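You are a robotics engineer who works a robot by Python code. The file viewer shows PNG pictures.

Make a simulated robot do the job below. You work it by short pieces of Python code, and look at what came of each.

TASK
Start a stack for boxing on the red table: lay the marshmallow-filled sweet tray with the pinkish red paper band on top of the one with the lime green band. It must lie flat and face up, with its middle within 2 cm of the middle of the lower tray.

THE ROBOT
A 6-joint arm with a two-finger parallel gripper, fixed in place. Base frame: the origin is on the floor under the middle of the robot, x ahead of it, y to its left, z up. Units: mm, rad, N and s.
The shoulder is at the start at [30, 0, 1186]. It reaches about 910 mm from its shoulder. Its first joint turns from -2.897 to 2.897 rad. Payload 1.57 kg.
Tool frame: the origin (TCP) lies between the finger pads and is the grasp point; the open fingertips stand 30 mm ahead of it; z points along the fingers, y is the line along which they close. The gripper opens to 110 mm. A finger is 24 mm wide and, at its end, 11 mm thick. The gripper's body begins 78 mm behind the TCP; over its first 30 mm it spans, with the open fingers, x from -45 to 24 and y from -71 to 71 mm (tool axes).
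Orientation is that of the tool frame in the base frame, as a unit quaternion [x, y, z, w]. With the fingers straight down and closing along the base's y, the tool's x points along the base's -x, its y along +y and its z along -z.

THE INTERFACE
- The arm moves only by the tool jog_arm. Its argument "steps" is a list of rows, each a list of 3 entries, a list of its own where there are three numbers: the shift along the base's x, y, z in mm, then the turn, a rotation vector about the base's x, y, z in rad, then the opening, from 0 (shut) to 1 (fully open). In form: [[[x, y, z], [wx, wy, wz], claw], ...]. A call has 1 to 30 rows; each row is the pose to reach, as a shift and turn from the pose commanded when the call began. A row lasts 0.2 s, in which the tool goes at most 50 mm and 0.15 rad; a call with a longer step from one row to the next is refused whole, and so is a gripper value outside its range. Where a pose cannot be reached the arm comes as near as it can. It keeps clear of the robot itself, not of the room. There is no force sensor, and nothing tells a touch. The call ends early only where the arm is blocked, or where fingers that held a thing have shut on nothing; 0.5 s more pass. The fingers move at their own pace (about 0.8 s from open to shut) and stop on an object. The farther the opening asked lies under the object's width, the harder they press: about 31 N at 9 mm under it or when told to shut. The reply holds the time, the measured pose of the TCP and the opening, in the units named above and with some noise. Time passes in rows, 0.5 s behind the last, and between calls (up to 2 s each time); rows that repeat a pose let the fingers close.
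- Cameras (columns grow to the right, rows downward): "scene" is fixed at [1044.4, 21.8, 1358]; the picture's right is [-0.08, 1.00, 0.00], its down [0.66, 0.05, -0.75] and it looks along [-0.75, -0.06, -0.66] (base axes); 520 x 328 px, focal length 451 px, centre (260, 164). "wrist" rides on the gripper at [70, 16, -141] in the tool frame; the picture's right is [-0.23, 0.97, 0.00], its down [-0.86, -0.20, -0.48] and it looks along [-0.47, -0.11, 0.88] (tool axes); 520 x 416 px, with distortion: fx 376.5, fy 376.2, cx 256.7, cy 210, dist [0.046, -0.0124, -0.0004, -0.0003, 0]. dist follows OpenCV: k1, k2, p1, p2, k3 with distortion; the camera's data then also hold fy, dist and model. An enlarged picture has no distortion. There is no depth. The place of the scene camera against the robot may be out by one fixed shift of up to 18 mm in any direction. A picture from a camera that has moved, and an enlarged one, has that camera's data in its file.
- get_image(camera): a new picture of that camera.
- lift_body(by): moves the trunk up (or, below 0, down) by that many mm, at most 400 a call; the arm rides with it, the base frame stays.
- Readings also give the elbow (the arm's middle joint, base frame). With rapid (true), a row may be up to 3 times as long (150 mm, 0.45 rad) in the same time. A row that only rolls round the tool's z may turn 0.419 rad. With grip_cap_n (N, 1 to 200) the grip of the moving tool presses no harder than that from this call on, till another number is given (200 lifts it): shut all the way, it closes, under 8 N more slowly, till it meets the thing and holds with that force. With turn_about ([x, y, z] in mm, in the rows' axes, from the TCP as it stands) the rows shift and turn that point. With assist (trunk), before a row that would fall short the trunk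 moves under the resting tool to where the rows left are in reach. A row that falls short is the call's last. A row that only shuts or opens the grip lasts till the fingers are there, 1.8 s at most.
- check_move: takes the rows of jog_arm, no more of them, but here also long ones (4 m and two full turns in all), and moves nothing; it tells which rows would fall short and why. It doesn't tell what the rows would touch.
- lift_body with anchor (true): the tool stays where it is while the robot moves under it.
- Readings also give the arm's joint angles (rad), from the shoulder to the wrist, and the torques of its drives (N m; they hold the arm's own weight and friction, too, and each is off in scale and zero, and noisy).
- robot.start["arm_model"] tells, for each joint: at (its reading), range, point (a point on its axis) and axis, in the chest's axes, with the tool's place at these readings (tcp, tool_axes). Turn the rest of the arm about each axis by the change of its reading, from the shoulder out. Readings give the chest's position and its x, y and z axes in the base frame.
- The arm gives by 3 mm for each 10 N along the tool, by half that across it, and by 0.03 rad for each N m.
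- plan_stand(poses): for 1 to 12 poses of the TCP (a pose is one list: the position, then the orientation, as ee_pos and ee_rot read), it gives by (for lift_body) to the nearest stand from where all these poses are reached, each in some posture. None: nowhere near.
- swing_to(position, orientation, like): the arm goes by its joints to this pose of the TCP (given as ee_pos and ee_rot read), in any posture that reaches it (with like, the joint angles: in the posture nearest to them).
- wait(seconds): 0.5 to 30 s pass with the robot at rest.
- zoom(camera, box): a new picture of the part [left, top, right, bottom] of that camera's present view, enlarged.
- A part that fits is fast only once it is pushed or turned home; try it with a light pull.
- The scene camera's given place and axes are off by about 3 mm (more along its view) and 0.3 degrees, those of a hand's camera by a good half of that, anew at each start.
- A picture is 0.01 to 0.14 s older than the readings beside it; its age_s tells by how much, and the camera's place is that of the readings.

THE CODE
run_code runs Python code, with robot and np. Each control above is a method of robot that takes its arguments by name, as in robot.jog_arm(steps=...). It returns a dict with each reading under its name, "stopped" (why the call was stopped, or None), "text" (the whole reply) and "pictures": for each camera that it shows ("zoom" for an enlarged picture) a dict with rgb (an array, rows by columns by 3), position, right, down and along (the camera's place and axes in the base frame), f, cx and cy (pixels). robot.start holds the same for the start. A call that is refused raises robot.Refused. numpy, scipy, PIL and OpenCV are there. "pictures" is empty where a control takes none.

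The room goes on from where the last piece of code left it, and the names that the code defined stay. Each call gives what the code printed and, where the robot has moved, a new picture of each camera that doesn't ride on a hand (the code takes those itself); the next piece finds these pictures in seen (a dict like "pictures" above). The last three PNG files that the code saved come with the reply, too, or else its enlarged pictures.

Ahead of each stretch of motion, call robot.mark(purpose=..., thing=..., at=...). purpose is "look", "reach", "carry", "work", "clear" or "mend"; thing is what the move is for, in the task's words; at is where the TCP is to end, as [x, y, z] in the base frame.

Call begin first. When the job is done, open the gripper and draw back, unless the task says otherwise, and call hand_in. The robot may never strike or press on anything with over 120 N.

Request:
begin()

```text
The code runs in /workdir/runs/start0.
t: 0.0
ee_pos: [481.9, -246.6, 1007.3]
ee_rot: [0.001, 1.0, 0.0, 0.0]
opening: 109.6
joint angles: [0.503, 0.7, 0.0, 1.571, -0.272, 1.018, -0.775]
joint torques: [-0.35, -18.15, -0.07, -7.68, -0.04, -0.02, -0.06]
elbow: [248.2, -120.0, 1424.9]
trunk travel left (down, up): [-179.0, 411.0]
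chest position: [-0.2, 0.1, 1186.4]
chest axes: [[1.0, 0.0, 0.0], [0.0, 1.0, 0.0], [0.0, 0.0, 1.0]]
at 0 s; pictures: scene
```

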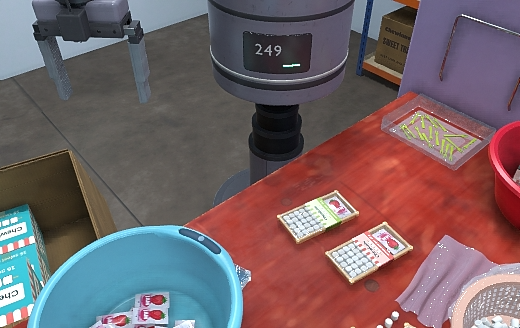

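```python
import json
print({k:v for k,v in robot.start.items() if k!='pictures'})
from PIL import Image
p=robot.start['pictures']['scene']
print({k:v for k,v in p.items() if k!='rgb'})
z=robot.zoom(camera='scene',box=[260,170,430,300])
print(z['text'])
Z1=z['pictures']['zoom']
print({k:v for k,v in Z1.items() if k!='rgb'},Z1['rgb'].shape)
Image.fromarray(Z1['rgb']).save('z1.png')
w=robot.get_image(camera='wrist')
print(w['text'])
W0=w['pictures']['wrist']
print({k:v for k,v in W0.items() if k!='rgb'})
Image.fromarray(W0['rgb']).save('w0.png')
Image.fromarray(p['rgb']).resize((1560,984),Image.LANCZOS).save('s0.png')
```

```text
{'stopped': None, 'text': 't: 0.0\nee_pos: [481.9, -246.6, 1007.3]\nee_rot: [0.001, 1.0, 0.0, 0.0]\nopening: 109.6\njoint angles: [0.503, 0.7, 0.0, 1.571, -0.272, 1.018, -0.775]\njoint torques: [-0.35, -18.15, -0.07, -7.68, -0.04, -0.02, -0.06]\nelbow: [248.2, -120.0, 1424.9]\ntrunk travel left (down, up): [-179.0, 411.0]\nchest position: [-0.2, 0.1, 1186.4]\nchest axes: [[1.0, 0.0, 0.0], [0.0, 1.0, 0.0], [0.0, 0.0, 1.0]]', 't': 0.0, 'ee_pos': [481.9, -246.6, 1007.3], 'ee_rot': [0.001, 1.0, 0.0, 0.0], 'opening': 109.6, 'joint angles': [0.503, 0.7, 0.0, 1.571, -0.272, 1.018, -0.775], 'joint torques': [-0.35, -18.15, -0.07, -7.68, -0.04, -0.02, -0.06], 'elbow': [248.2, -120.0, 1424.9], 'trunk travel left (down, up)': [-179.0, 411.0], 'chest position': [-0.2, 0.1, 1186.4], 'chest axes': [[1.0, 0.0, 0.0], [0.0, 1.0, 0.0], [0.0, 0.0, 1.0]], 'arm_model': {'at': [0.50213, 0.7004, 0.0, 1.57027, -0.27192, 1.01753, -0.77423], 'range': [[-2.86234, 2.86234], [-1.46608, 2.05949], [0.0, 0.0], [0.03491, 2.56563], [-2.86234, 2.86234], [-2.86234, 2.86234], [-3.00197, 3.00197]], 'point': [[30.0, 0.0, -161.9], [30.0, 0.0, 0.0], [88.2, -31.9, 78.7], [248.4, -119.9,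 238.9], [336.9, -168.6, 201.5], [481.4, -247.9, 62.7], [481.4, -247.9, -7.3]], 'axis': [[0.0, 0.0, -1.0], [0.4814, 0.8765, 0.0], [0.0, 0.0, 0.0], [0.4814, 0.8765, 0.0], [0.6704, -0.3682, -0.6442], [0.6055, 0.6191, -0.5001], [0.0, 0.0, -1.0]], 'slides': [False, False, False, False, False, False, False], 'tcp': [481.4, -247.9, -180.3], 'tool_axes': [[-1.0, 0.0001, 0.0], [0.0001, 1.0, 0.0], [0.0, 0.0, -1.0]]}}
{'position': array([1044.4,   21.8, 1358. ]), 'right': array([-0.0786,  0.9969,  0.    ]), 'down': array([ 0.6556,  0.0517, -0.7533]), 'along': array([-0.751 , -0.0592, -0.6576]), 'f': 450.6, 'cx': 260.0, 'cy': 164.0, 'age_s': 0.091}
2.52 times; it has an f, cx and cy of its own
{'position': array([1044.4,   21.8, 1358. ]), 'right': array([-0.0786,  0.9969,  0.    ]), 'down': array([ 0.6556,  0.0517, -0.7533]), 'along': array([-0.751 , -0.0592, -0.6576]), 'f': 1136.9, 'cx': 45.5, 'cy': -15.1, 'age_s': 0.091} (328, 520, 3)
taken
{'position': array([ 411.2, -229.9, 1147. ]), 'right': array([ 2.266e-01,  9.740e-01, -4.000e-04]), 'down': array([ 0.8559, -0.199 ,  0.4773]), 'along': array([ 0.4649, -0.1085, -0.8787]), 'f': 376.5, 'cx': 256.7, 'cy': 210.0, 'fy': 376.2, 'dist': array([ 0.046 , -0.0124, -0.0004, -0.0003,  0.    ]), 'model': 'radial', 'age_s': 0.022}
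at 0 s; pictures: z1.png, w0.png, s0.png
```

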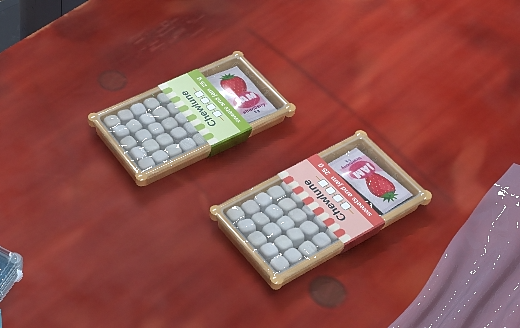

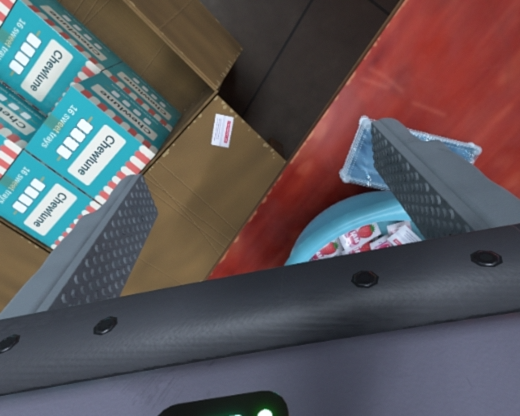

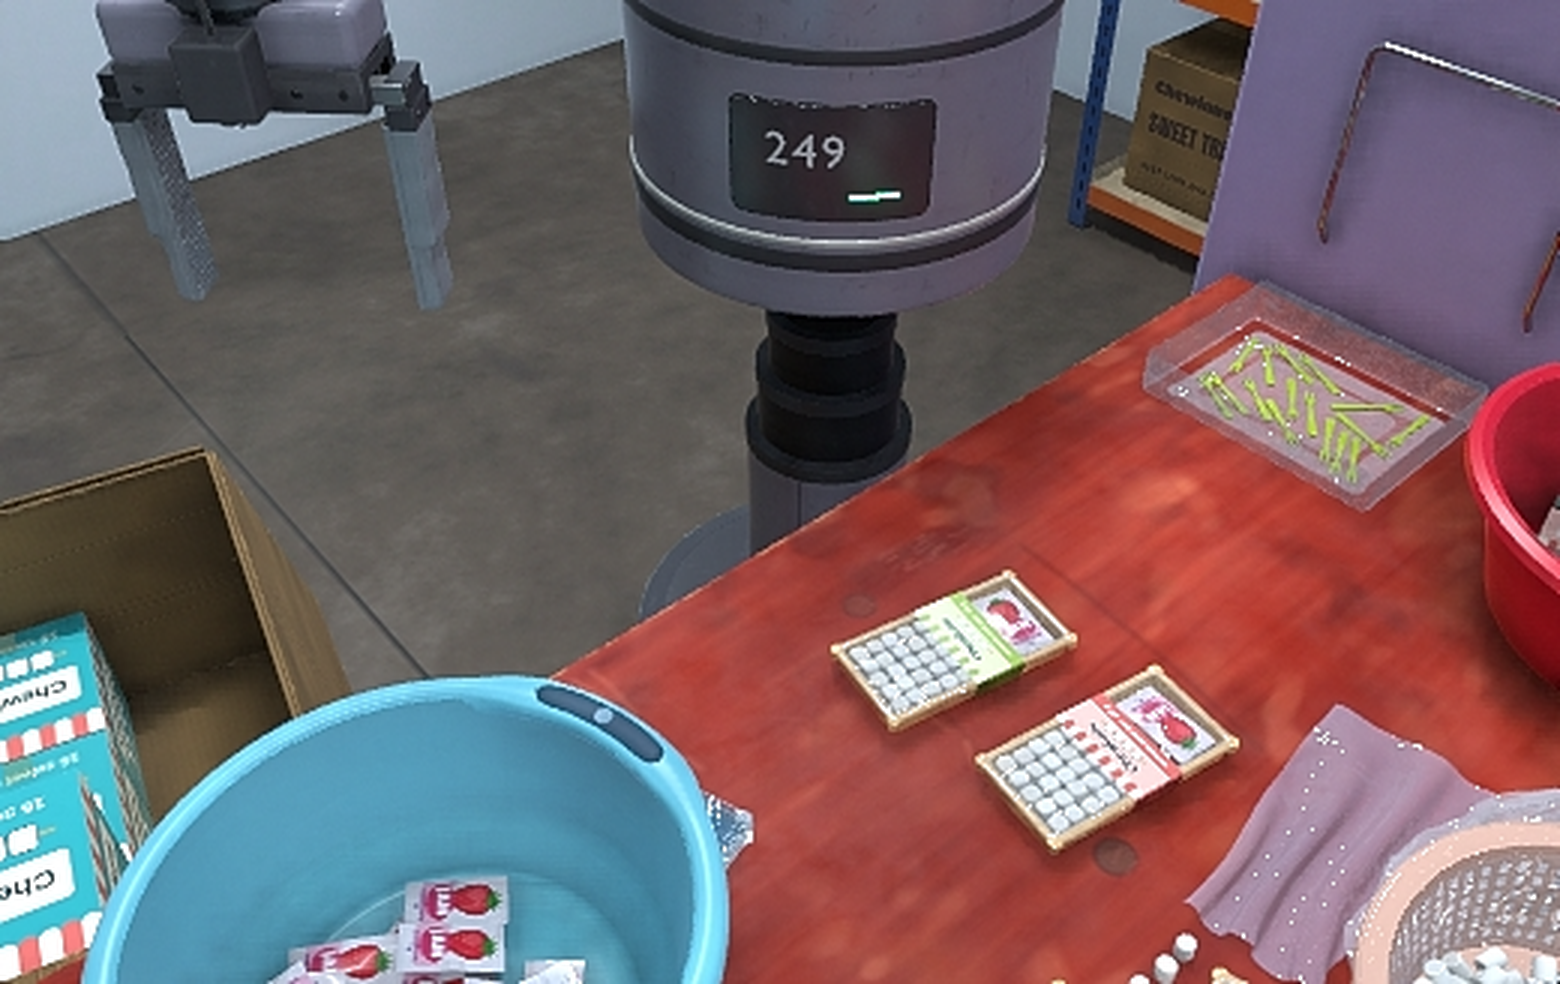

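```python
def zm(cam,box,name,scale=2):
    z=robot.zoom(camera=cam,box=box)['pictures']['zoom']
    im=Image.fromarray(z['rgb']); im.resize((im.width*scale,im.height*scale),Image.LANCZOS).save(name)
    print(name,z['rgb'].shape,z['f'],z['cx'],z['cy'])
    return z
ZP=zm('scene',[318,216,422,288],'zp.png')
ZG=zm('scene',[268,184,368,250],'zg.png')
ZB=zm('scene',[160,210,280,310],'zb.png')
```

```text
zp.png (328, 520, 3) 2052.7 -241.1 -236.9
zg.png (328, 520, 3) 2239.3 -28.2 -99.4
zb.png (328, 520, 3) 1477.9 391.2 -150.9
at 0 s; pictures: zp.png, zg.png, zb.png
```

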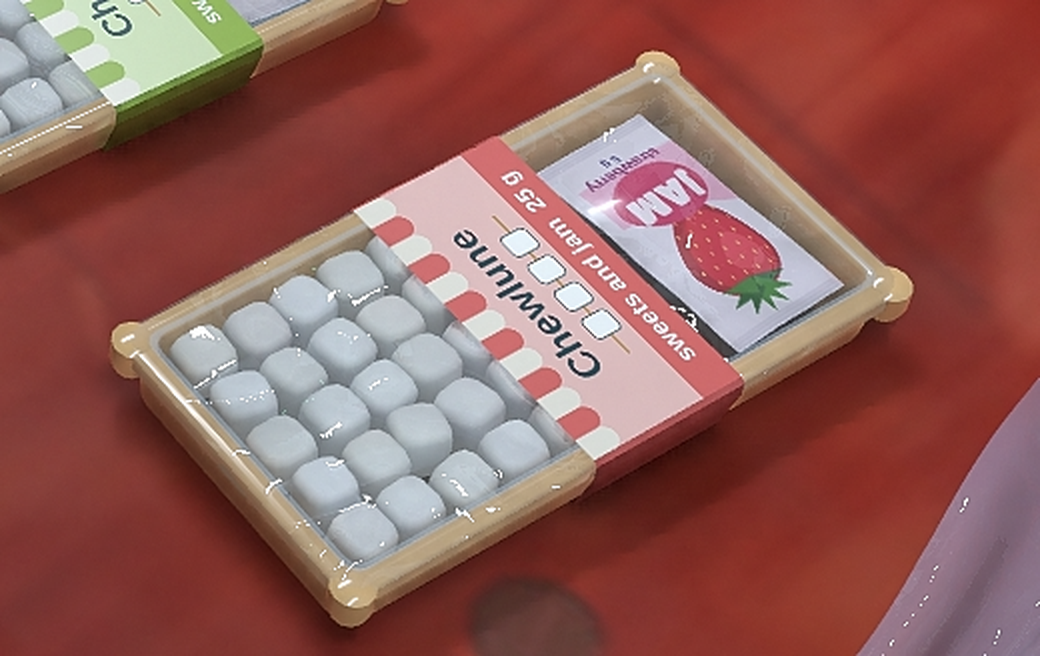

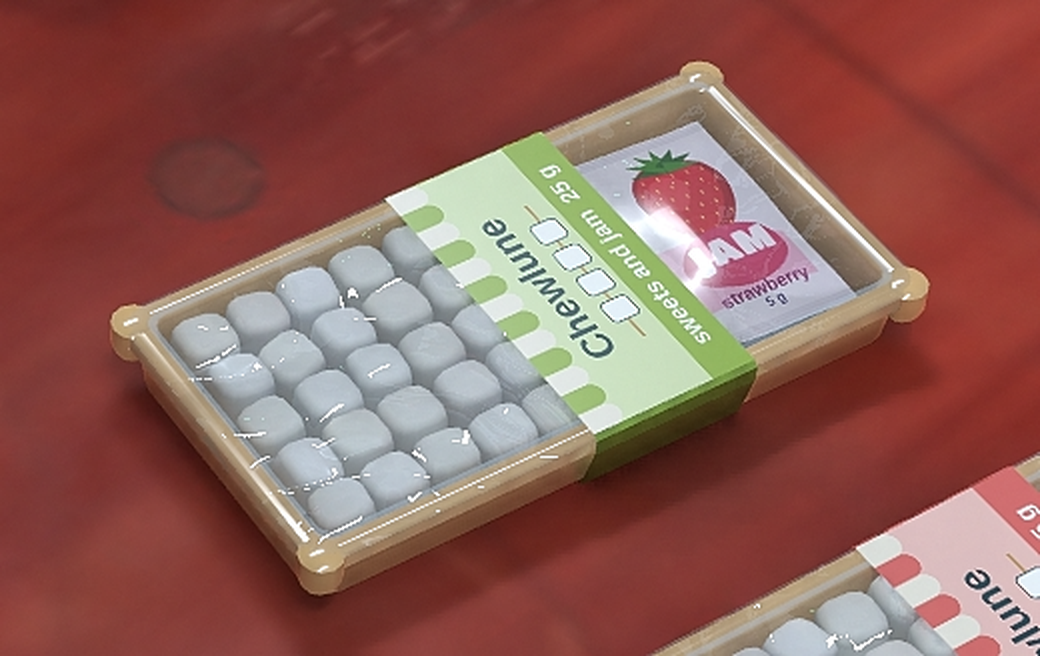

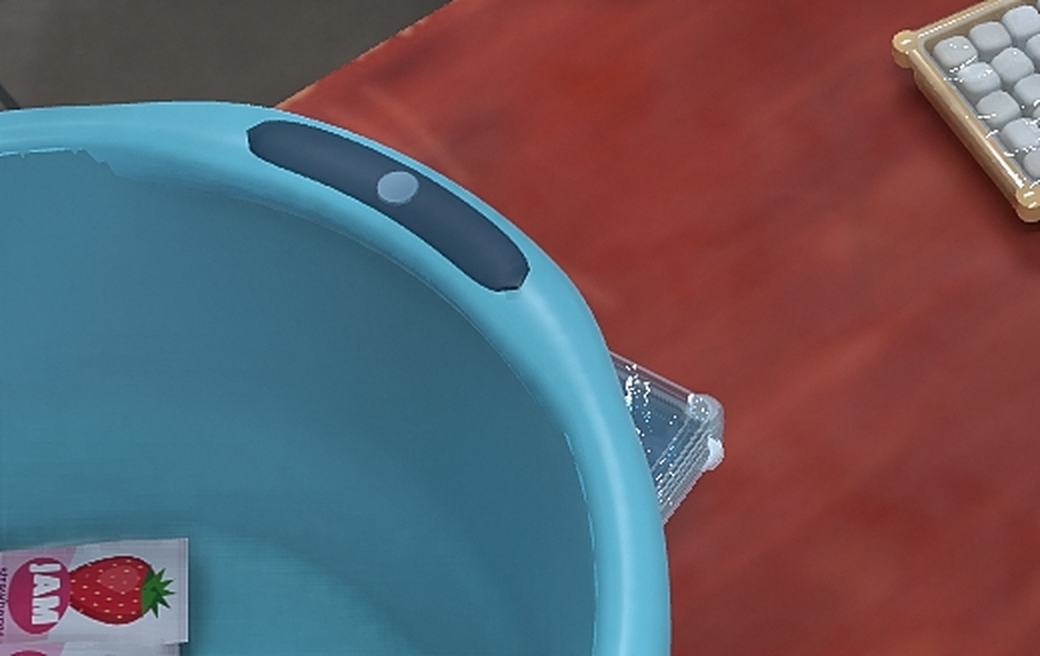

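```python
import cv2
def ray(P,u,v):
    if 'dist' in P and P.get('dist') is not None:
        K=np.array([[P['f'],0,P['cx']],[0,P.get('fy',P['f']),P['cy']],[0,0,1]])
        x,y=cv2.undistortPoints(np.array([[[u,v]]],float),K,np.array(P['dist'],float))[0,0]
    else:
        x=(u-P['cx'])/P['f']; y=(v-P['cy'])/P.get('fy',P['f'])
    d=np.array(P['along'])+x*np.array(P['right'])+y*np.array(P['down'])
    return np.array(P['position'],float),d/np.linalg.norm(d)
def onz(P,u,v,z):
    o,d=ray(P,u,v); return o+d*(z-o[2])/d[2]
def tri(rays):
    A=np.zeros((3,3));b=np.zeros(3)
    for o,d in rays:
        M=np.eye(3)-np.outer(d,d);A+=M;b+=M@o
    x=np.linalg.solve(A,b)
    return x,[np.linalg.norm(np.cross(x-o,d)) for o,d in rays]
def proj(P,X):
    d=np.array(X,float)-P['position']
    x=d@P['right']/(d@P['along']);y=d@P['down']/(d@P['along'])
    if P.get('dist') is not None:
        k1,k2,p1,p2,k3=P['dist'];r2=x*x+y*y;s=1+k1*r2+k2*r2*r2
        x,y=x*s+2*p1*x*y+p2*(r2+2*x*x),y*s+p1*(r2+2*y*y)+2*p2*x*y
    return np.array([P['cx']+P['f']*x,P['cy']+P.get('fy',P['f'])*y])
np.set_printoptions(precision=2,suppress=True)
S0=robot.start['pictures']['scene']
print(tri([ray(ZB,705/2,408/2),ray(W0,477,150)]))
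for z in (700,750,800,850):
    print(z,[onz(S0,u,v,z)[:2] for u,v in [(555/3,676/3),(1225/3,277/3)]],[onz(W0,u,v,z)[:2] for u,v in [(208,277),(403,0)]])
pk=[(130,338),(658,64),(892,283),(353,592)]
gk=[(130,320),(702,73),(906,283),(322,560)]
for z in (750,800,850):
    for P,k in((ZP,pk),(ZG,gk)):
        c=np.array([onz(P,u/2,v/2,z) for u,v in k])
        print(z,c.mean(0),[round(np.linalg.norm(c[i]-c[(i+1)%4]),1) for i in range(4)],np.degrees(np.arctan2(*(c[1]-c[0]+c[2]-c[3])[[1,0]])))
ZF=zm('scene',[20,10,170,115],'zf.png')
ZW=zm('wrist',[320,90,500,230],'zw.png')
```

```text
(array([607.96, -28.37, 742.65]), [np.float64(3.91435410143841), np.float64(3.914354101438292)])
700 [array([ 482.88, -166.99]), array([-33.71, 340.83])] [array([ 742.18, -381.7 ]), array([443.48, -83.94])]
750 [array([ 525.55, -152.64]), array([ 48.22, 316.59])] [array([ 705.16, -364.72]), array([ 439.87, -100.27])]
800 [array([ 568.22, -138.3 ]), array([130.14, 292.35])] [array([ 668.14, -347.74]), array([ 436.26, -116.6 ])]
850 [array([ 610.89, -123.95]), array([212.06, 268.1 ])] [array([ 631.11, -330.76]), array([ 432.65, -132.92])]
750 [555.42 167.88 750.  ] [np.float64(129.3), np.float64(62.8), np.float64(129.4), np.float64(63.6)] 125.66472482291982
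750 [480.73  83.36 750.  ] [np.float64(129.4), np.float64(62.8), np.float64(128.9), np.float64(64.0)] 124.42750973490237
800 [595.63 155.86 800.  ] [np.float64(118.7), np.float64(57.6), np.float64(118.8), np.float64(58.4)] 125.66472482291985
800 [527.09  78.3  800.  ] [np.float64(118.7), np.float64(57.6), np.float64(118.3), np.float64(58.7)] 124.42750973490234
850 [635.85 143.85 850.  ] [np.float64(108.0), np.float64(52.4), np.float64(108.2), np.float64(53.2)] 125.66472482291982
850 [573.44  73.24 850.  ] [np.float64(108.1), np.float64(52.5), np.float64(107.7), np.float64(53.4)] 124.42750973490237
zf.png (328, 520, 3) 1407.5 775.4 481.1
zw.png (417, 520, 3) 1108.9 -185.4 354.8
at 0 s; pictures: zf.png, zw.png
```

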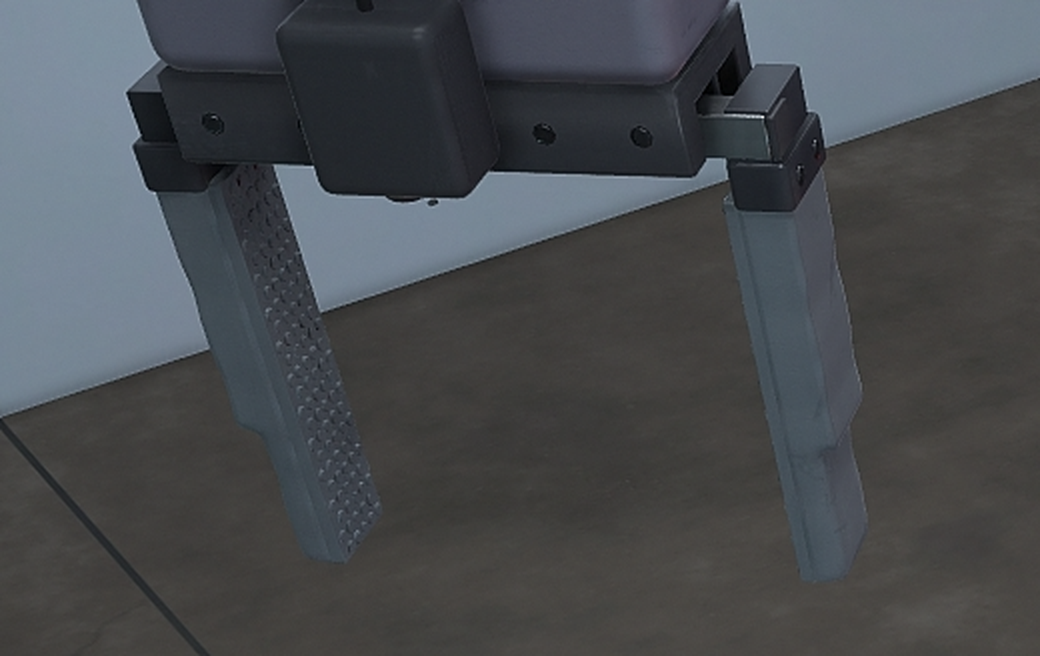

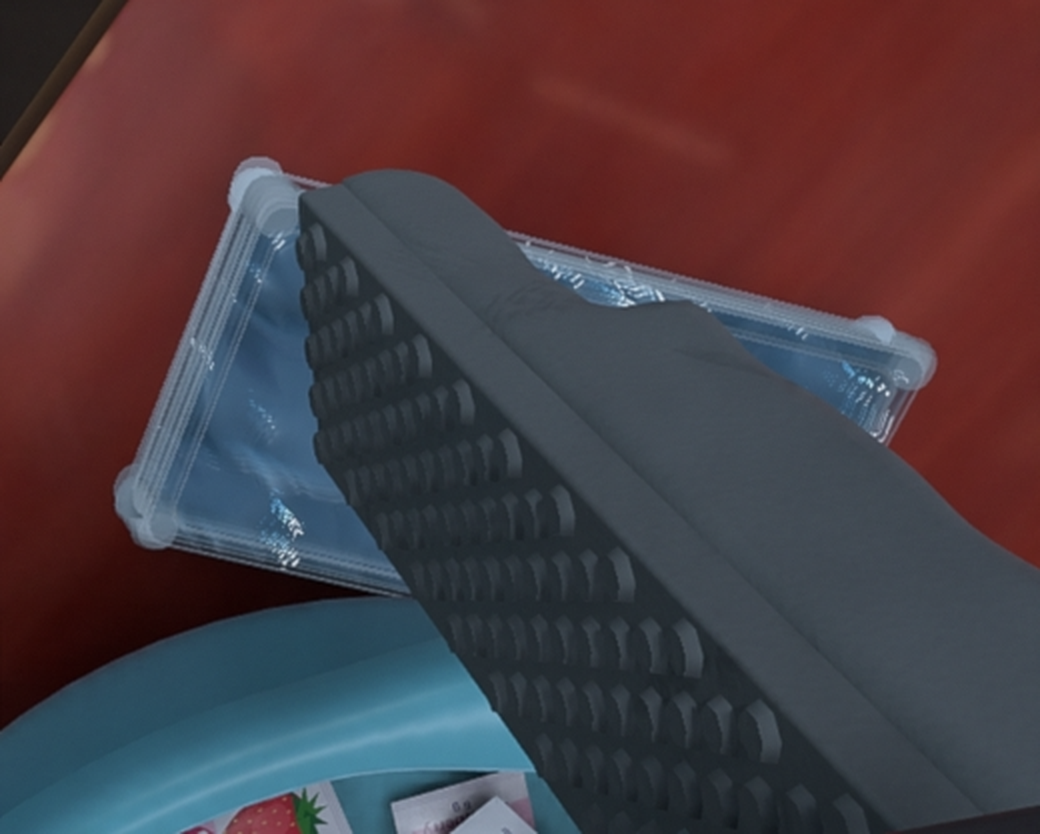

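```python
for X,uv in [([481.9+12,-301.4,977.3],(347,562)),([481.9-12,-301.4,977.3],(383,510)),([481.9+12,-191.8,977.3],(803,580))]:
    o,d=ray(ZF,uv[0]/2,uv[1]/2); X=np.array(X); e=(X-o)-d*((X-o)@d)
    print(proj(ZF,X)*2,uv,e)
for X in ([469.9,-191.8,977.3],[493.9,-191.8,977.3]): print(proj(ZW,X)*2)
print(tri([ray(ZB,705/2,408/2),ray(ZW,912/2,362/2)]),tri([ray(ZB,711/2,450/2),ray(ZW,872/2,335/2)]))
from scipy.spatial.transform import Rotation as R
R0=R.from_quat([0,1,0,0])
for yaw in (-54.3,125.7):
    q=(R.from_euler('z',yaw,degrees=True)*R0).as_quat()
    print(yaw,robot.plan_stand(poses=[[*p,*q] for p in ([550,168,860],[550,168,755],[475,83,775],[475,83,900])])['text'])
    print(robot.check_move(steps=[[[30,300,-40],[0,0,np.radians(yaw)*.7],1],[[68,414,-147],[0,0,np.radians(yaw)],1],[[68,414,-252],[0,0,np.radians(yaw)],1],[[-7,330,-230],[0,0,np.radians(yaw)],1]])['text'])
# basin rim
for z in (800,830,860,890): print(z,onz(S0,200/1,239,z),onz(S0,242,300,z),onz(S0,150,226,z),onz(W0,330,205,z),onz(W0,385,191,z))
```

```text
[401.03 587.77] (347, 562) [-1.29 10.73 -7.71]
[438.17 534.2 ] (383, 510) [-1.7  11.33 -7.56]
[844.7  607.76] (803, 580) [ 0.92  9.25 -6.87]
[279.06 216.04]
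[305.28 494.42]
(array([608.13, -28.14, 743.08]), [np.float64(4.141250067002144), np.float64(4.141250067002108)]) (array([608.73, -27.09, 726.01]), [np.float64(3.8679053366357534), np.float64(3.867905336635748)])
-54.3 by: -100.0
every row is in reach
125.7 by: -100.0
every row is in reach
800 [ 594.42 -108.86  800.  ] [697.61 -30.8  800.  ] [ 574.1  -194.77  800.  ] [ 606.28 -197.18  800.  ] [ 602.91 -140.82  800.  ]
830 [ 618.61 -101.83  830.  ] [716.26 -27.97 830.  ] [ 599.38 -183.12  830.  ] [ 589.42 -200.01  830.  ] [ 586.33 -148.52  830.  ]
860 [642.8  -94.81 860.  ] [734.9  -25.14 860.  ] [ 624.67 -171.48  860.  ] [ 572.55 -202.84  860.  ] [ 569.76 -156.22  860.  ]
890 [667.   -87.78 890.  ] [753.55 -22.31 890.  ] [ 649.95 -159.84  890.  ] [ 555.68 -205.66  890.  ] [ 553.18 -163.92  890.  ]
at 0 s; pictures: scene
```

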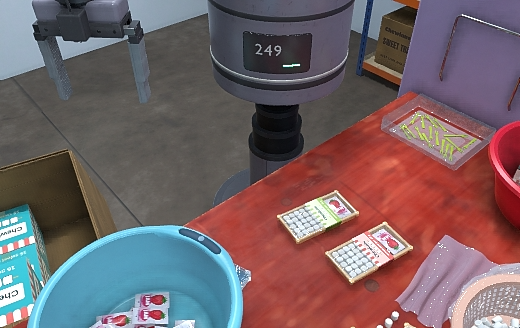

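```python
def sh(P,s):
    Q=dict(P);Q['position']=np.array(P['position'])+s;return Q
dF=ray(ZF,575/2,560/2)[1]
for t in (-12,-6,0,6,12):
    s=np.array([-0.5,10.2,-7.3])+t*dF
    print(t,s,tri([ray(sh(ZB,s),705/2,408/2),ray(ZW,912/2,362/2)]),tri([ray(sh(ZB,s),711/2,450/2),ray(ZW,872/2,335/2)]))
    # table edge
    best=[]
    for z in np.arange(690,770,1.):
        a,b=[onz(sh(S0,s),u,v,z)[:2] for u,v in [(555/3,676/3),(1225/3,277/3)]]
        c=onz(W0,403,0,z)[:2]; n=np.array([-(b-a)[1],(b-a)[0]]);n/=np.linalg.norm(n)
        best.append((abs((c-a)@n),z))
    print('  table',min(best))
s=np.array([-0.5,10.2,-7.3])
for z in (730,740):
    for P,k in((ZP,pk),(ZG,gk)):
        c=np.array([onz(sh(P,s),u/2,v/2,z) for u,v in k]);print(z,c.mean(0),[round(float(np.linalg.norm(c[i]-c[(i+1)%4])),1) for i in range(4)])
yaw=-54.3
print(robot.check_move(steps=[[[30,300,-40],[0,0,np.radians(yaw)*.7],1],[[60,440,-137],[0,0,np.radians(yaw)],1],[[70,427,-270],[0,0,np.radians(yaw)],1],[[-7,340,-250],[0,0,np.radians(yaw)],1]])['text'])
```

```text
-12 [ 8.68 14.83 -1.12] (array([612.22, -17.96, 731.68]), [np.float64(0.28331293599611435), np.float64(0.2833129359961294)]) (array([612.74, -16.94, 714.25]), [np.float64(0.5881096904027487), np.float64(0.5881096904027714)])
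  table (np.float64(0.08870042103333688), np.float64(713.0))
-6 [ 4.09 12.52 -4.21] (array([611.21, -19.49, 733.99]), [np.float64(0.0806116308976954), np.float64(0.0806116308975828)]) (array([611.73, -18.49, 716.69]), [np.float64(0.2265037604146208), np.float64(0.2265037604146625)])
  table (np.float64(0.1287548405051143), np.float64(715.0))
0 [-0.5 10.2 -7.3] (array([610.21, -21.03, 736.3 ]), [np.float64(0.44453619779129616), np.float64(0.44453619779134046)]) (array([610.71, -20.04, 719.13]), [np.float64(0.135102169573388), np.float64(0.13510216957339363)])
  table (np.float64(0.34621010204392644), np.float64(717.0))
6 [ -5.09   7.88 -10.39] (array([609.21, -22.57, 738.61]), [np.float64(0.8084607646850335), np.float64(0.8084607646850227)]) (array([609.69, -21.59, 721.56]), [np.float64(0.4967080995614388), np.float64(0.49670809956140316)])
  table (np.float64(0.5226540476043182), np.float64(720.0))
12 [ -9.68   5.57 -13.48] (array([608.21, -24.11, 740.92]), [np.float64(1.172385331578782), np.float64(1.1723853315787511)]) (array([608.68, -23.14, 724.  ]), [np.float64(0.8583140295495324), np.float64(0.8583140295494674)])
  table (np.float64(0.3051987860657755), np.float64(722.0))
730 [544.71 181.13 730.  ] [132.0, 64.1, 132.1, 65.0]
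730 [468.46  94.85 730.  ] [132.1, 64.1, 131.6, 65.3]
740 [552.75 178.72 740.  ] [129.9, 63.0, 130.0, 63.9]
740 [477.73  93.84 740.  ] [129.9, 63.1, 129.5, 64.3]
every row is in reach
at 0 s; pictures: scene
```

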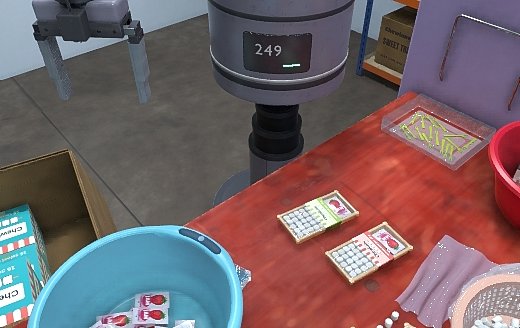

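```python
cmd=dict(p=np.array([481.7,-247.2,1006.8]),yaw=0.0,g=1.0)
def bez(pts,t):
    pts=[np.array(p,float) for p in pts]
    while len(pts)>1: pts=[a*(1-t)+b*t for a,b in zip(pts[:-1],pts[1:])]
    return pts[0]
def rows_to(p,yaw=None,g=None,via=(),n=10):
    yaw=cmd['yaw'] if yaw is None else yaw; g=cmd['g'] if g is None else g
    pts=[cmd['p'],*via,p]
    ts=np.linspace(0,1,400);C=np.array([bez(pts,t) for t in ts]);L=np.r_[0,np.cumsum(np.linalg.norm(np.diff(C,axis=0),axis=1))]
    rows=[]
    for i in range(1,n+1):
        s=0.5-0.5*np.cos(np.pi*i/n)
        t=np.interp(s*L[-1],L,ts) if L[-1]>1e-6 else s
        rows.append([(bez(pts,t)-cmd['p']).tolist(),[0,0,float(np.radians(yaw-cmd['yaw'])*s)],float(cmd['g']+(g-cmd['g'])*s)])
    return rows,dict(p=np.array(p,float),yaw=yaw,g=g)
def go(p,**k):
    rows,new=rows_to(p,**k)
    r=robot.jog_arm(steps=rows); cmd.update(new)
    print(r['text'],'\nstopped',r['stopped']); return r
def wpic(name):
    P=robot.get_image(camera='wrist')['pictures']['wrist']
    Image.fromarray(P['rgb']).resize((1040,832),Image.LANCZOS).save(name);return P
H=[543,189,860]
robot.mark(purpose='reach',thing='sweet tray with the pinkish red paper band',at=H)
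r=go(H,yaw=-54.3,via=[[535,130,990]],n=16)
W1=wpic('w1.png')
```

```text
t: 3.7
ee_pos: [542.4, 189.1, 860.6]
ee_rot: [0.457, 0.889, 0.0, 0.001]
opening: 109.6
joint angles: [-0.353, 1.052, 0.0, 1.398, -0.209, 0.803, 1.093]
joint torques: [0.46, -20.66, -0.11, -6.72, -0.07, -0.19, -0.05]
elbow: [326.0, 107.6, 1325.4]
joints allow a turn about the tool's z of: [1.92, -4.014]
trunk travel left (down, up): [-179.0, 411.0]
chest position: [-0.3, 0.1, 1186.4]
chest axes: [[1.0, 0.0, 0.0001], [0.0, 1.0, 0.0], [-0.0001, 0.0, 1.0]] 
stopped None
at 4 s; pictures: scene, w1.png
```

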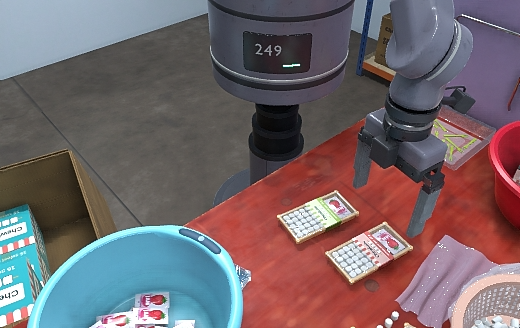

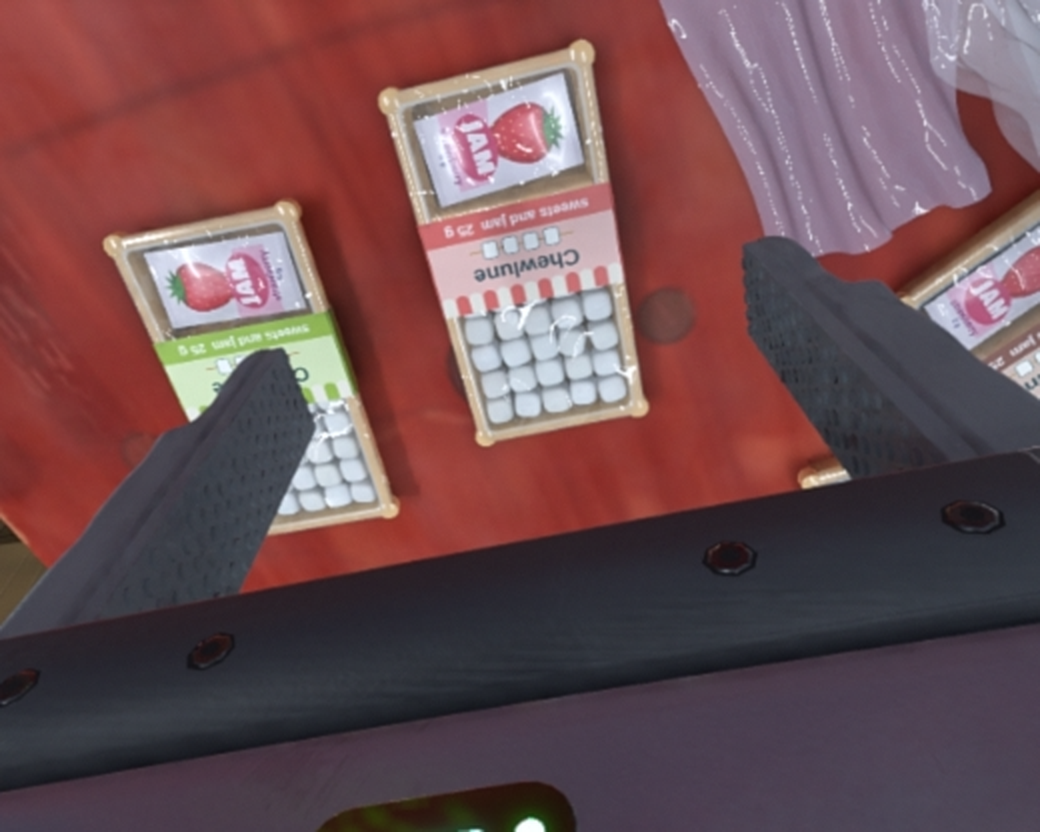

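```python
WT=zm('wrist',[390,90,520,250],'wt.png')
WP=zm('wrist',[150,10,370,232],'wp.png')
WG=zm('wrist',[30,90,230,280],'wg.png')
```

```text
wt.png (417, 520, 3) 989.4 -164.3 312.5
wp.png (417, 520, 3) 715.1 253.7 375.4
wg.png (417, 520, 3) 829.4 535.0 263.2
at 4 s; pictures: wt.png, wp.png, wg.png
```

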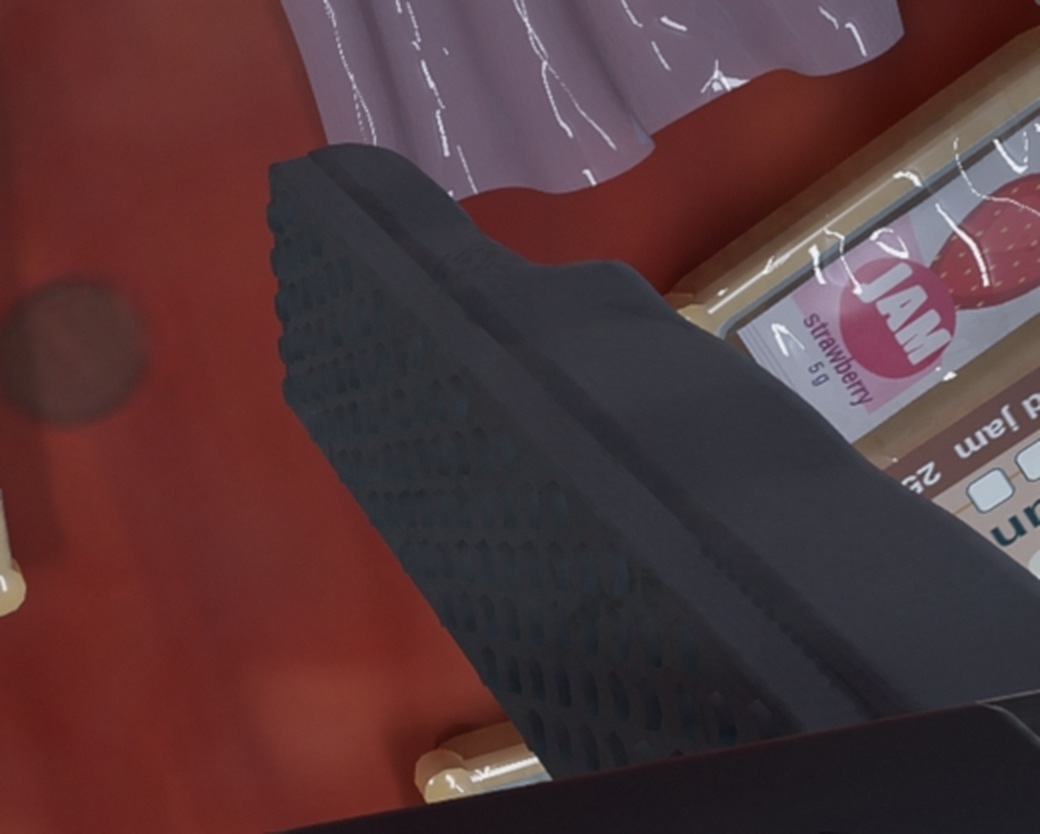

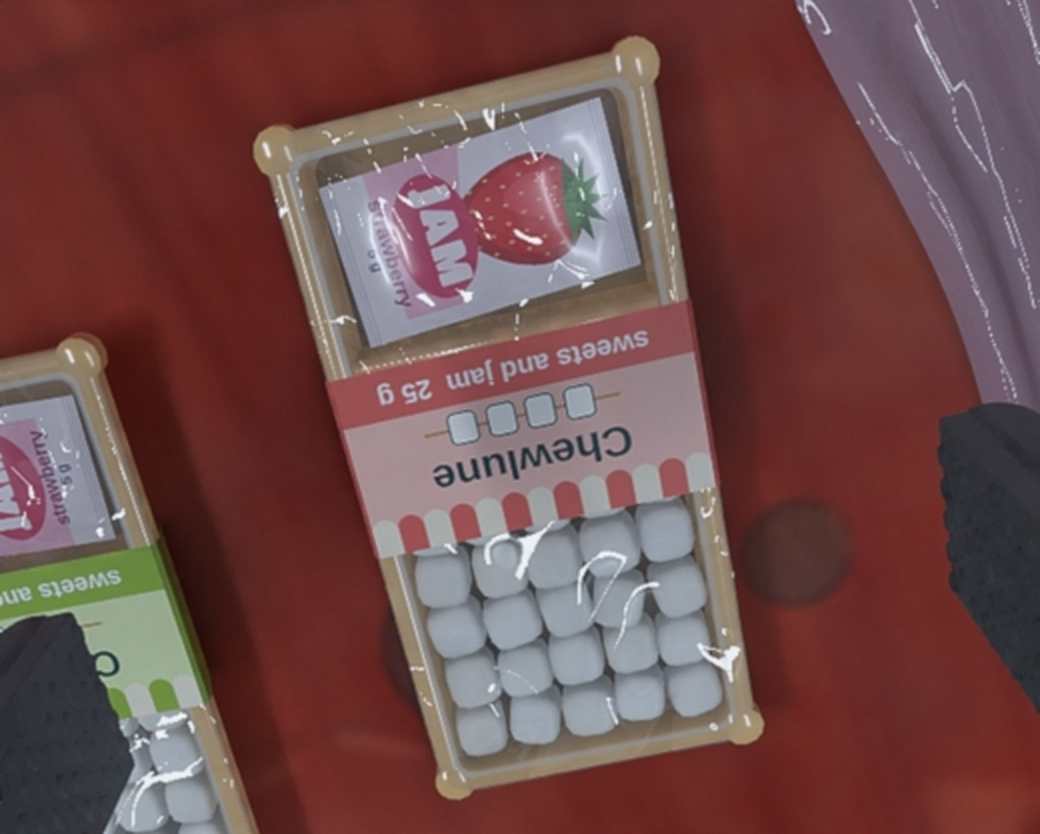

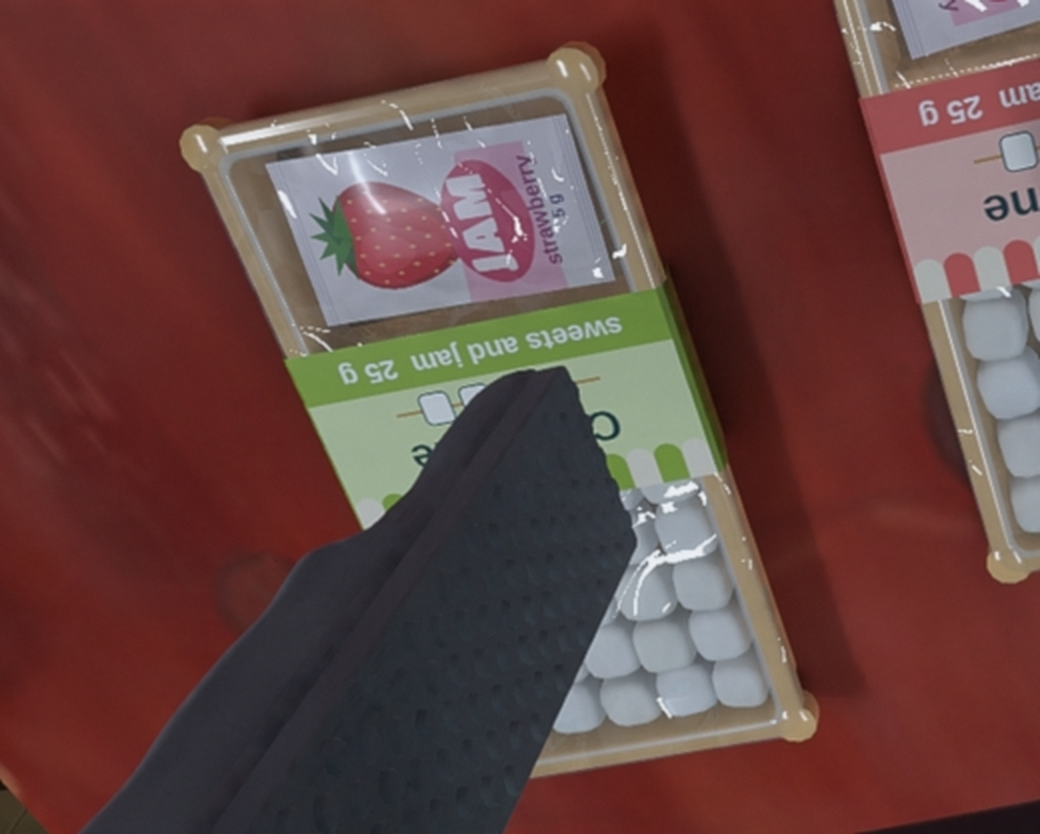

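```python
from scipy.optimize import least_squares
C=[(ZP,(130,338),WP,(453,783)),(ZP,(658,64),WP,(275,151)),(ZP,(892,283),WP,(636,61)),(ZP,(353,592),WP,(744,726)),
(ZP,(355,209),WP,(379,558)),(ZP,(498,136),WP,(327,381)),(ZP,(745,374),WP,(689,301)),(ZP,(597,462),WP,(716,487)),
(ZG,(702,73),WG,(201,147)),(ZG,(906,283),WG,(574,69)),(ZG,(322,560),WG,(795,724)),
(ZG,(540,131),WG,(285,360)),(ZG,(756,363),WG,(664,288)),(ZG,(596,436),WG,(719,472)),
(Z1,(654,583),WP,(797,552)),(ZB,(705,408),ZW,(912,362)),(ZB,(711,450),ZW,(872,335))]
F=[(ZF,[481.9+12,-301.4,977.3],(347,562)),(ZF,[481.9-12,-301.4,977.3],(383,510)),(ZF,[481.9+12,-191.8,977.3],(803,580))]
def res(s):
    out=[]
    for A,a,B,b in C:
        o1,d1=ray(sh(A,s),a[0]/2,a[1]/2);o2,d2=ray(B,b[0]/2,b[1]/2);n=np.cross(d1,d2);n/=np.linalg.norm(n);out.append((o1-o2)@n)
    for P,X,uv in F:
        o,d=ray(sh(P,s),uv[0]/2,uv[1]/2);X=np.array(X);out+=list((X-o)-d*((X-o)@d))
    return np.array(out)
sol=least_squares(res,[0,10,-7]);s=sol.x;print(s,sol.fun)
T=np.array([tri([ray(sh(A,s),a[0]/2,a[1]/2),ray(B,b[0]/2,b[1]/2)])[0] for A,a,B,b in C]);print(T)
ZF2=zm('scene',[335,140,460,245],'zf2.png')
```

```text
[ 0.29 11.06 -7.43] [ 0.44  0.06 -0.36 -0.82 -0.07 -0.35 -0.61 -1.14  0.97  1.25 -0.37  0.98
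  1.05  0.21  0.04  0.52 -0.11 -0.5   0.33  0.45 -0.9   0.91  0.57  0.46
 -1.88  0.44]
[[562.53 108.97 736.07]
 [488.31 214.67 738.01]
 [539.6  251.19 737.84]
 [614.32 145.69 735.67]
 [530.21 152.22 738.46]
 [509.54 181.12 738.28]
 [564.55 219.95 739.85]
 [584.95 190.85 738.21]
 [412.93 131.52 736.78]
 [465.57 166.77 736.59]
 [537.81  59.21 735.2 ]
 [432.31  99.61 737.74]
 [489.08 137.52 738.25]
 [507.89 107.78 737.62]
 [610.91 180.17 721.63]
 [610.58 -20.4  735.42]
 [611.07 -19.41 718.21]]
zf2.png (328, 520, 3) 1407.5 -169.5 75.0
at 4 s; pictures: zf2.png
```

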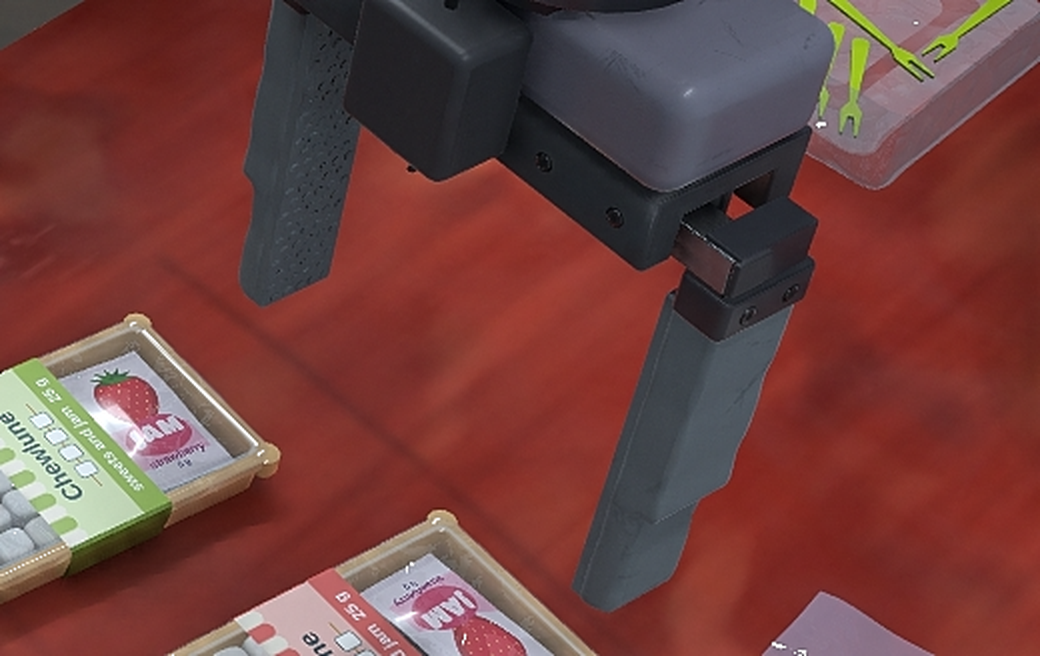

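```python
Rt=R.from_quat(r['ee_rot']);pt=np.array(r['ee_pos'])
errs=[]
for loc,uv in [([-12,-54.8,30],(266,306)),([12,-54.8,30],(329,273)),([-12,54.8,30],(573,586))]:
    X=pt+Rt.apply(loc);o,d=ray(sh(ZF2,s),uv[0]/2,uv[1]/2);e=(X-o)-d*((X-o)@d);errs.append(np.linalg.norm(e));print(e)
if max(errs)<4:
    G=[551.4,180.1,755]
    robot.mark(purpose='reach',thing='sweet tray with the pinkish red paper band',at=G)
    r=go(G,yaw=-54.7,g=0.84,via=[[551.4,180.1,820]],n=7)
    W2=wpic('w2.png')
    ZP2=zm('scene',[310,200,430,295],'zp2.png')
```

```text
[ 1.71 -2.33 -2.32]
[ 1.91 -0.62 -2.21]
[ 0.82 -3.47 -1.93]
at 4 s; pictures: none, as the robot has not moved
```

```python
G=[551.6,179.6,754]
robot.mark(purpose='reach',thing='sweet tray with the pinkish red paper band',at=G)
r=go(G,yaw=-54.7,g=0.84,via=[[551.6,179.6,820]],n=7)
W2=wpic('w2.png')
ZP2=zm('scene',[310,200,430,295],'zp2.png')
```

```text
t: 5.6
ee_pos: [549.6, 177.9, 754.0]
ee_rot: [0.461, 0.888, 0.0, 0.001]
opening: 92.9
joint angles: [-0.33, 1.316, 0.0, 1.225, -0.185, 0.695, 1.112]
joint torques: [-0.58, -22.35, -0.13, -6.11, -0.03, 0.0, -0.11]
elbow: [354.0, 110.8, 1238.2]
joints allow a turn about the tool's z of: [1.92, -4.014]
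trunk travel left (down, up): [-179.0, 411.0]
chest position: [-0.1, 0.1, 1186.4]
chest axes: [[1.0, 0.0, -0.0001], [0.0, 1.0, 0.0], [0.0001, 0.0, 1.0]] 
stopped None
zp2.png (328, 520, 3) 1555.7 -119.8 -124.3
at 6 s; pictures: scene, w2.png, zp2.png
```

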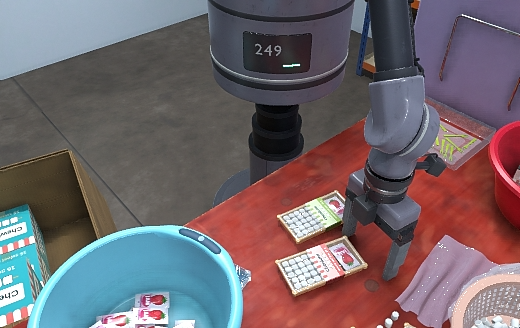

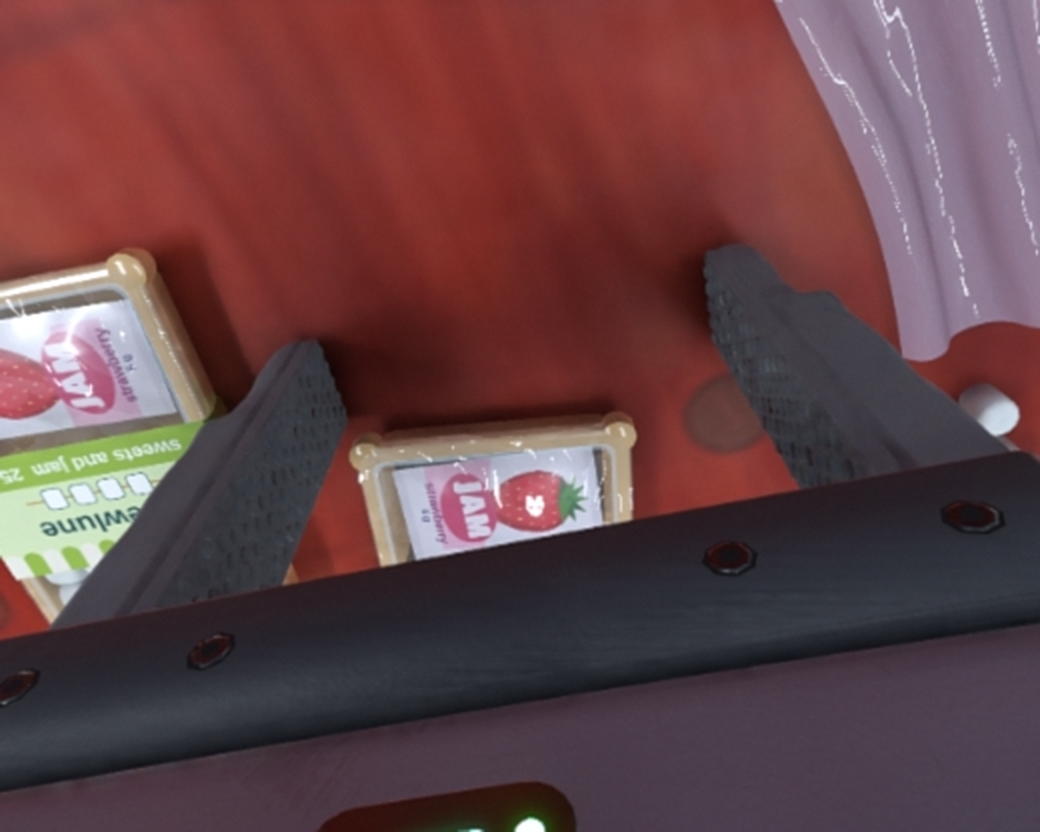

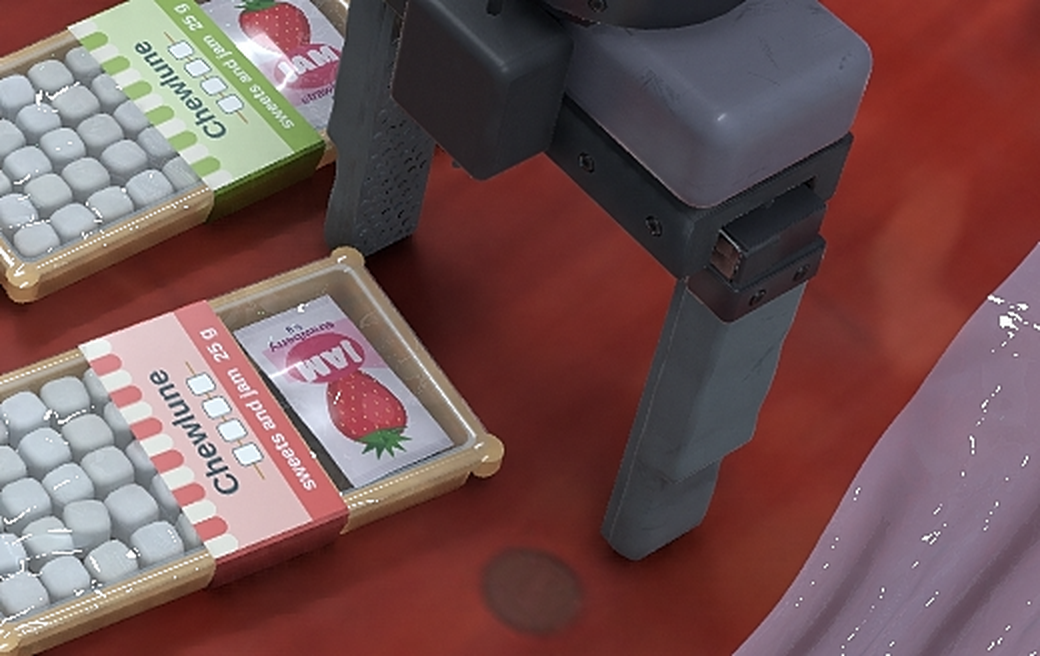

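```python
ZP3=zm('scene',[268,228,378,302],'zp3.png')
WP3=zm('wrist',[140,150,400,300],'wp3.png')
ZG3=zm('scene',[268,184,368,250],'zg3.png')
```

```text
zp3.png (328, 520, 3) 1997.2 -19.2 -283.7
wp3.png (417, 520, 3) 757.0 233.6 178.5
zg3.png (328, 520, 3) 2239.3 -28.2 -99.4
at 6 s; pictures: zp3.png, wp3.png, zg3.png
```

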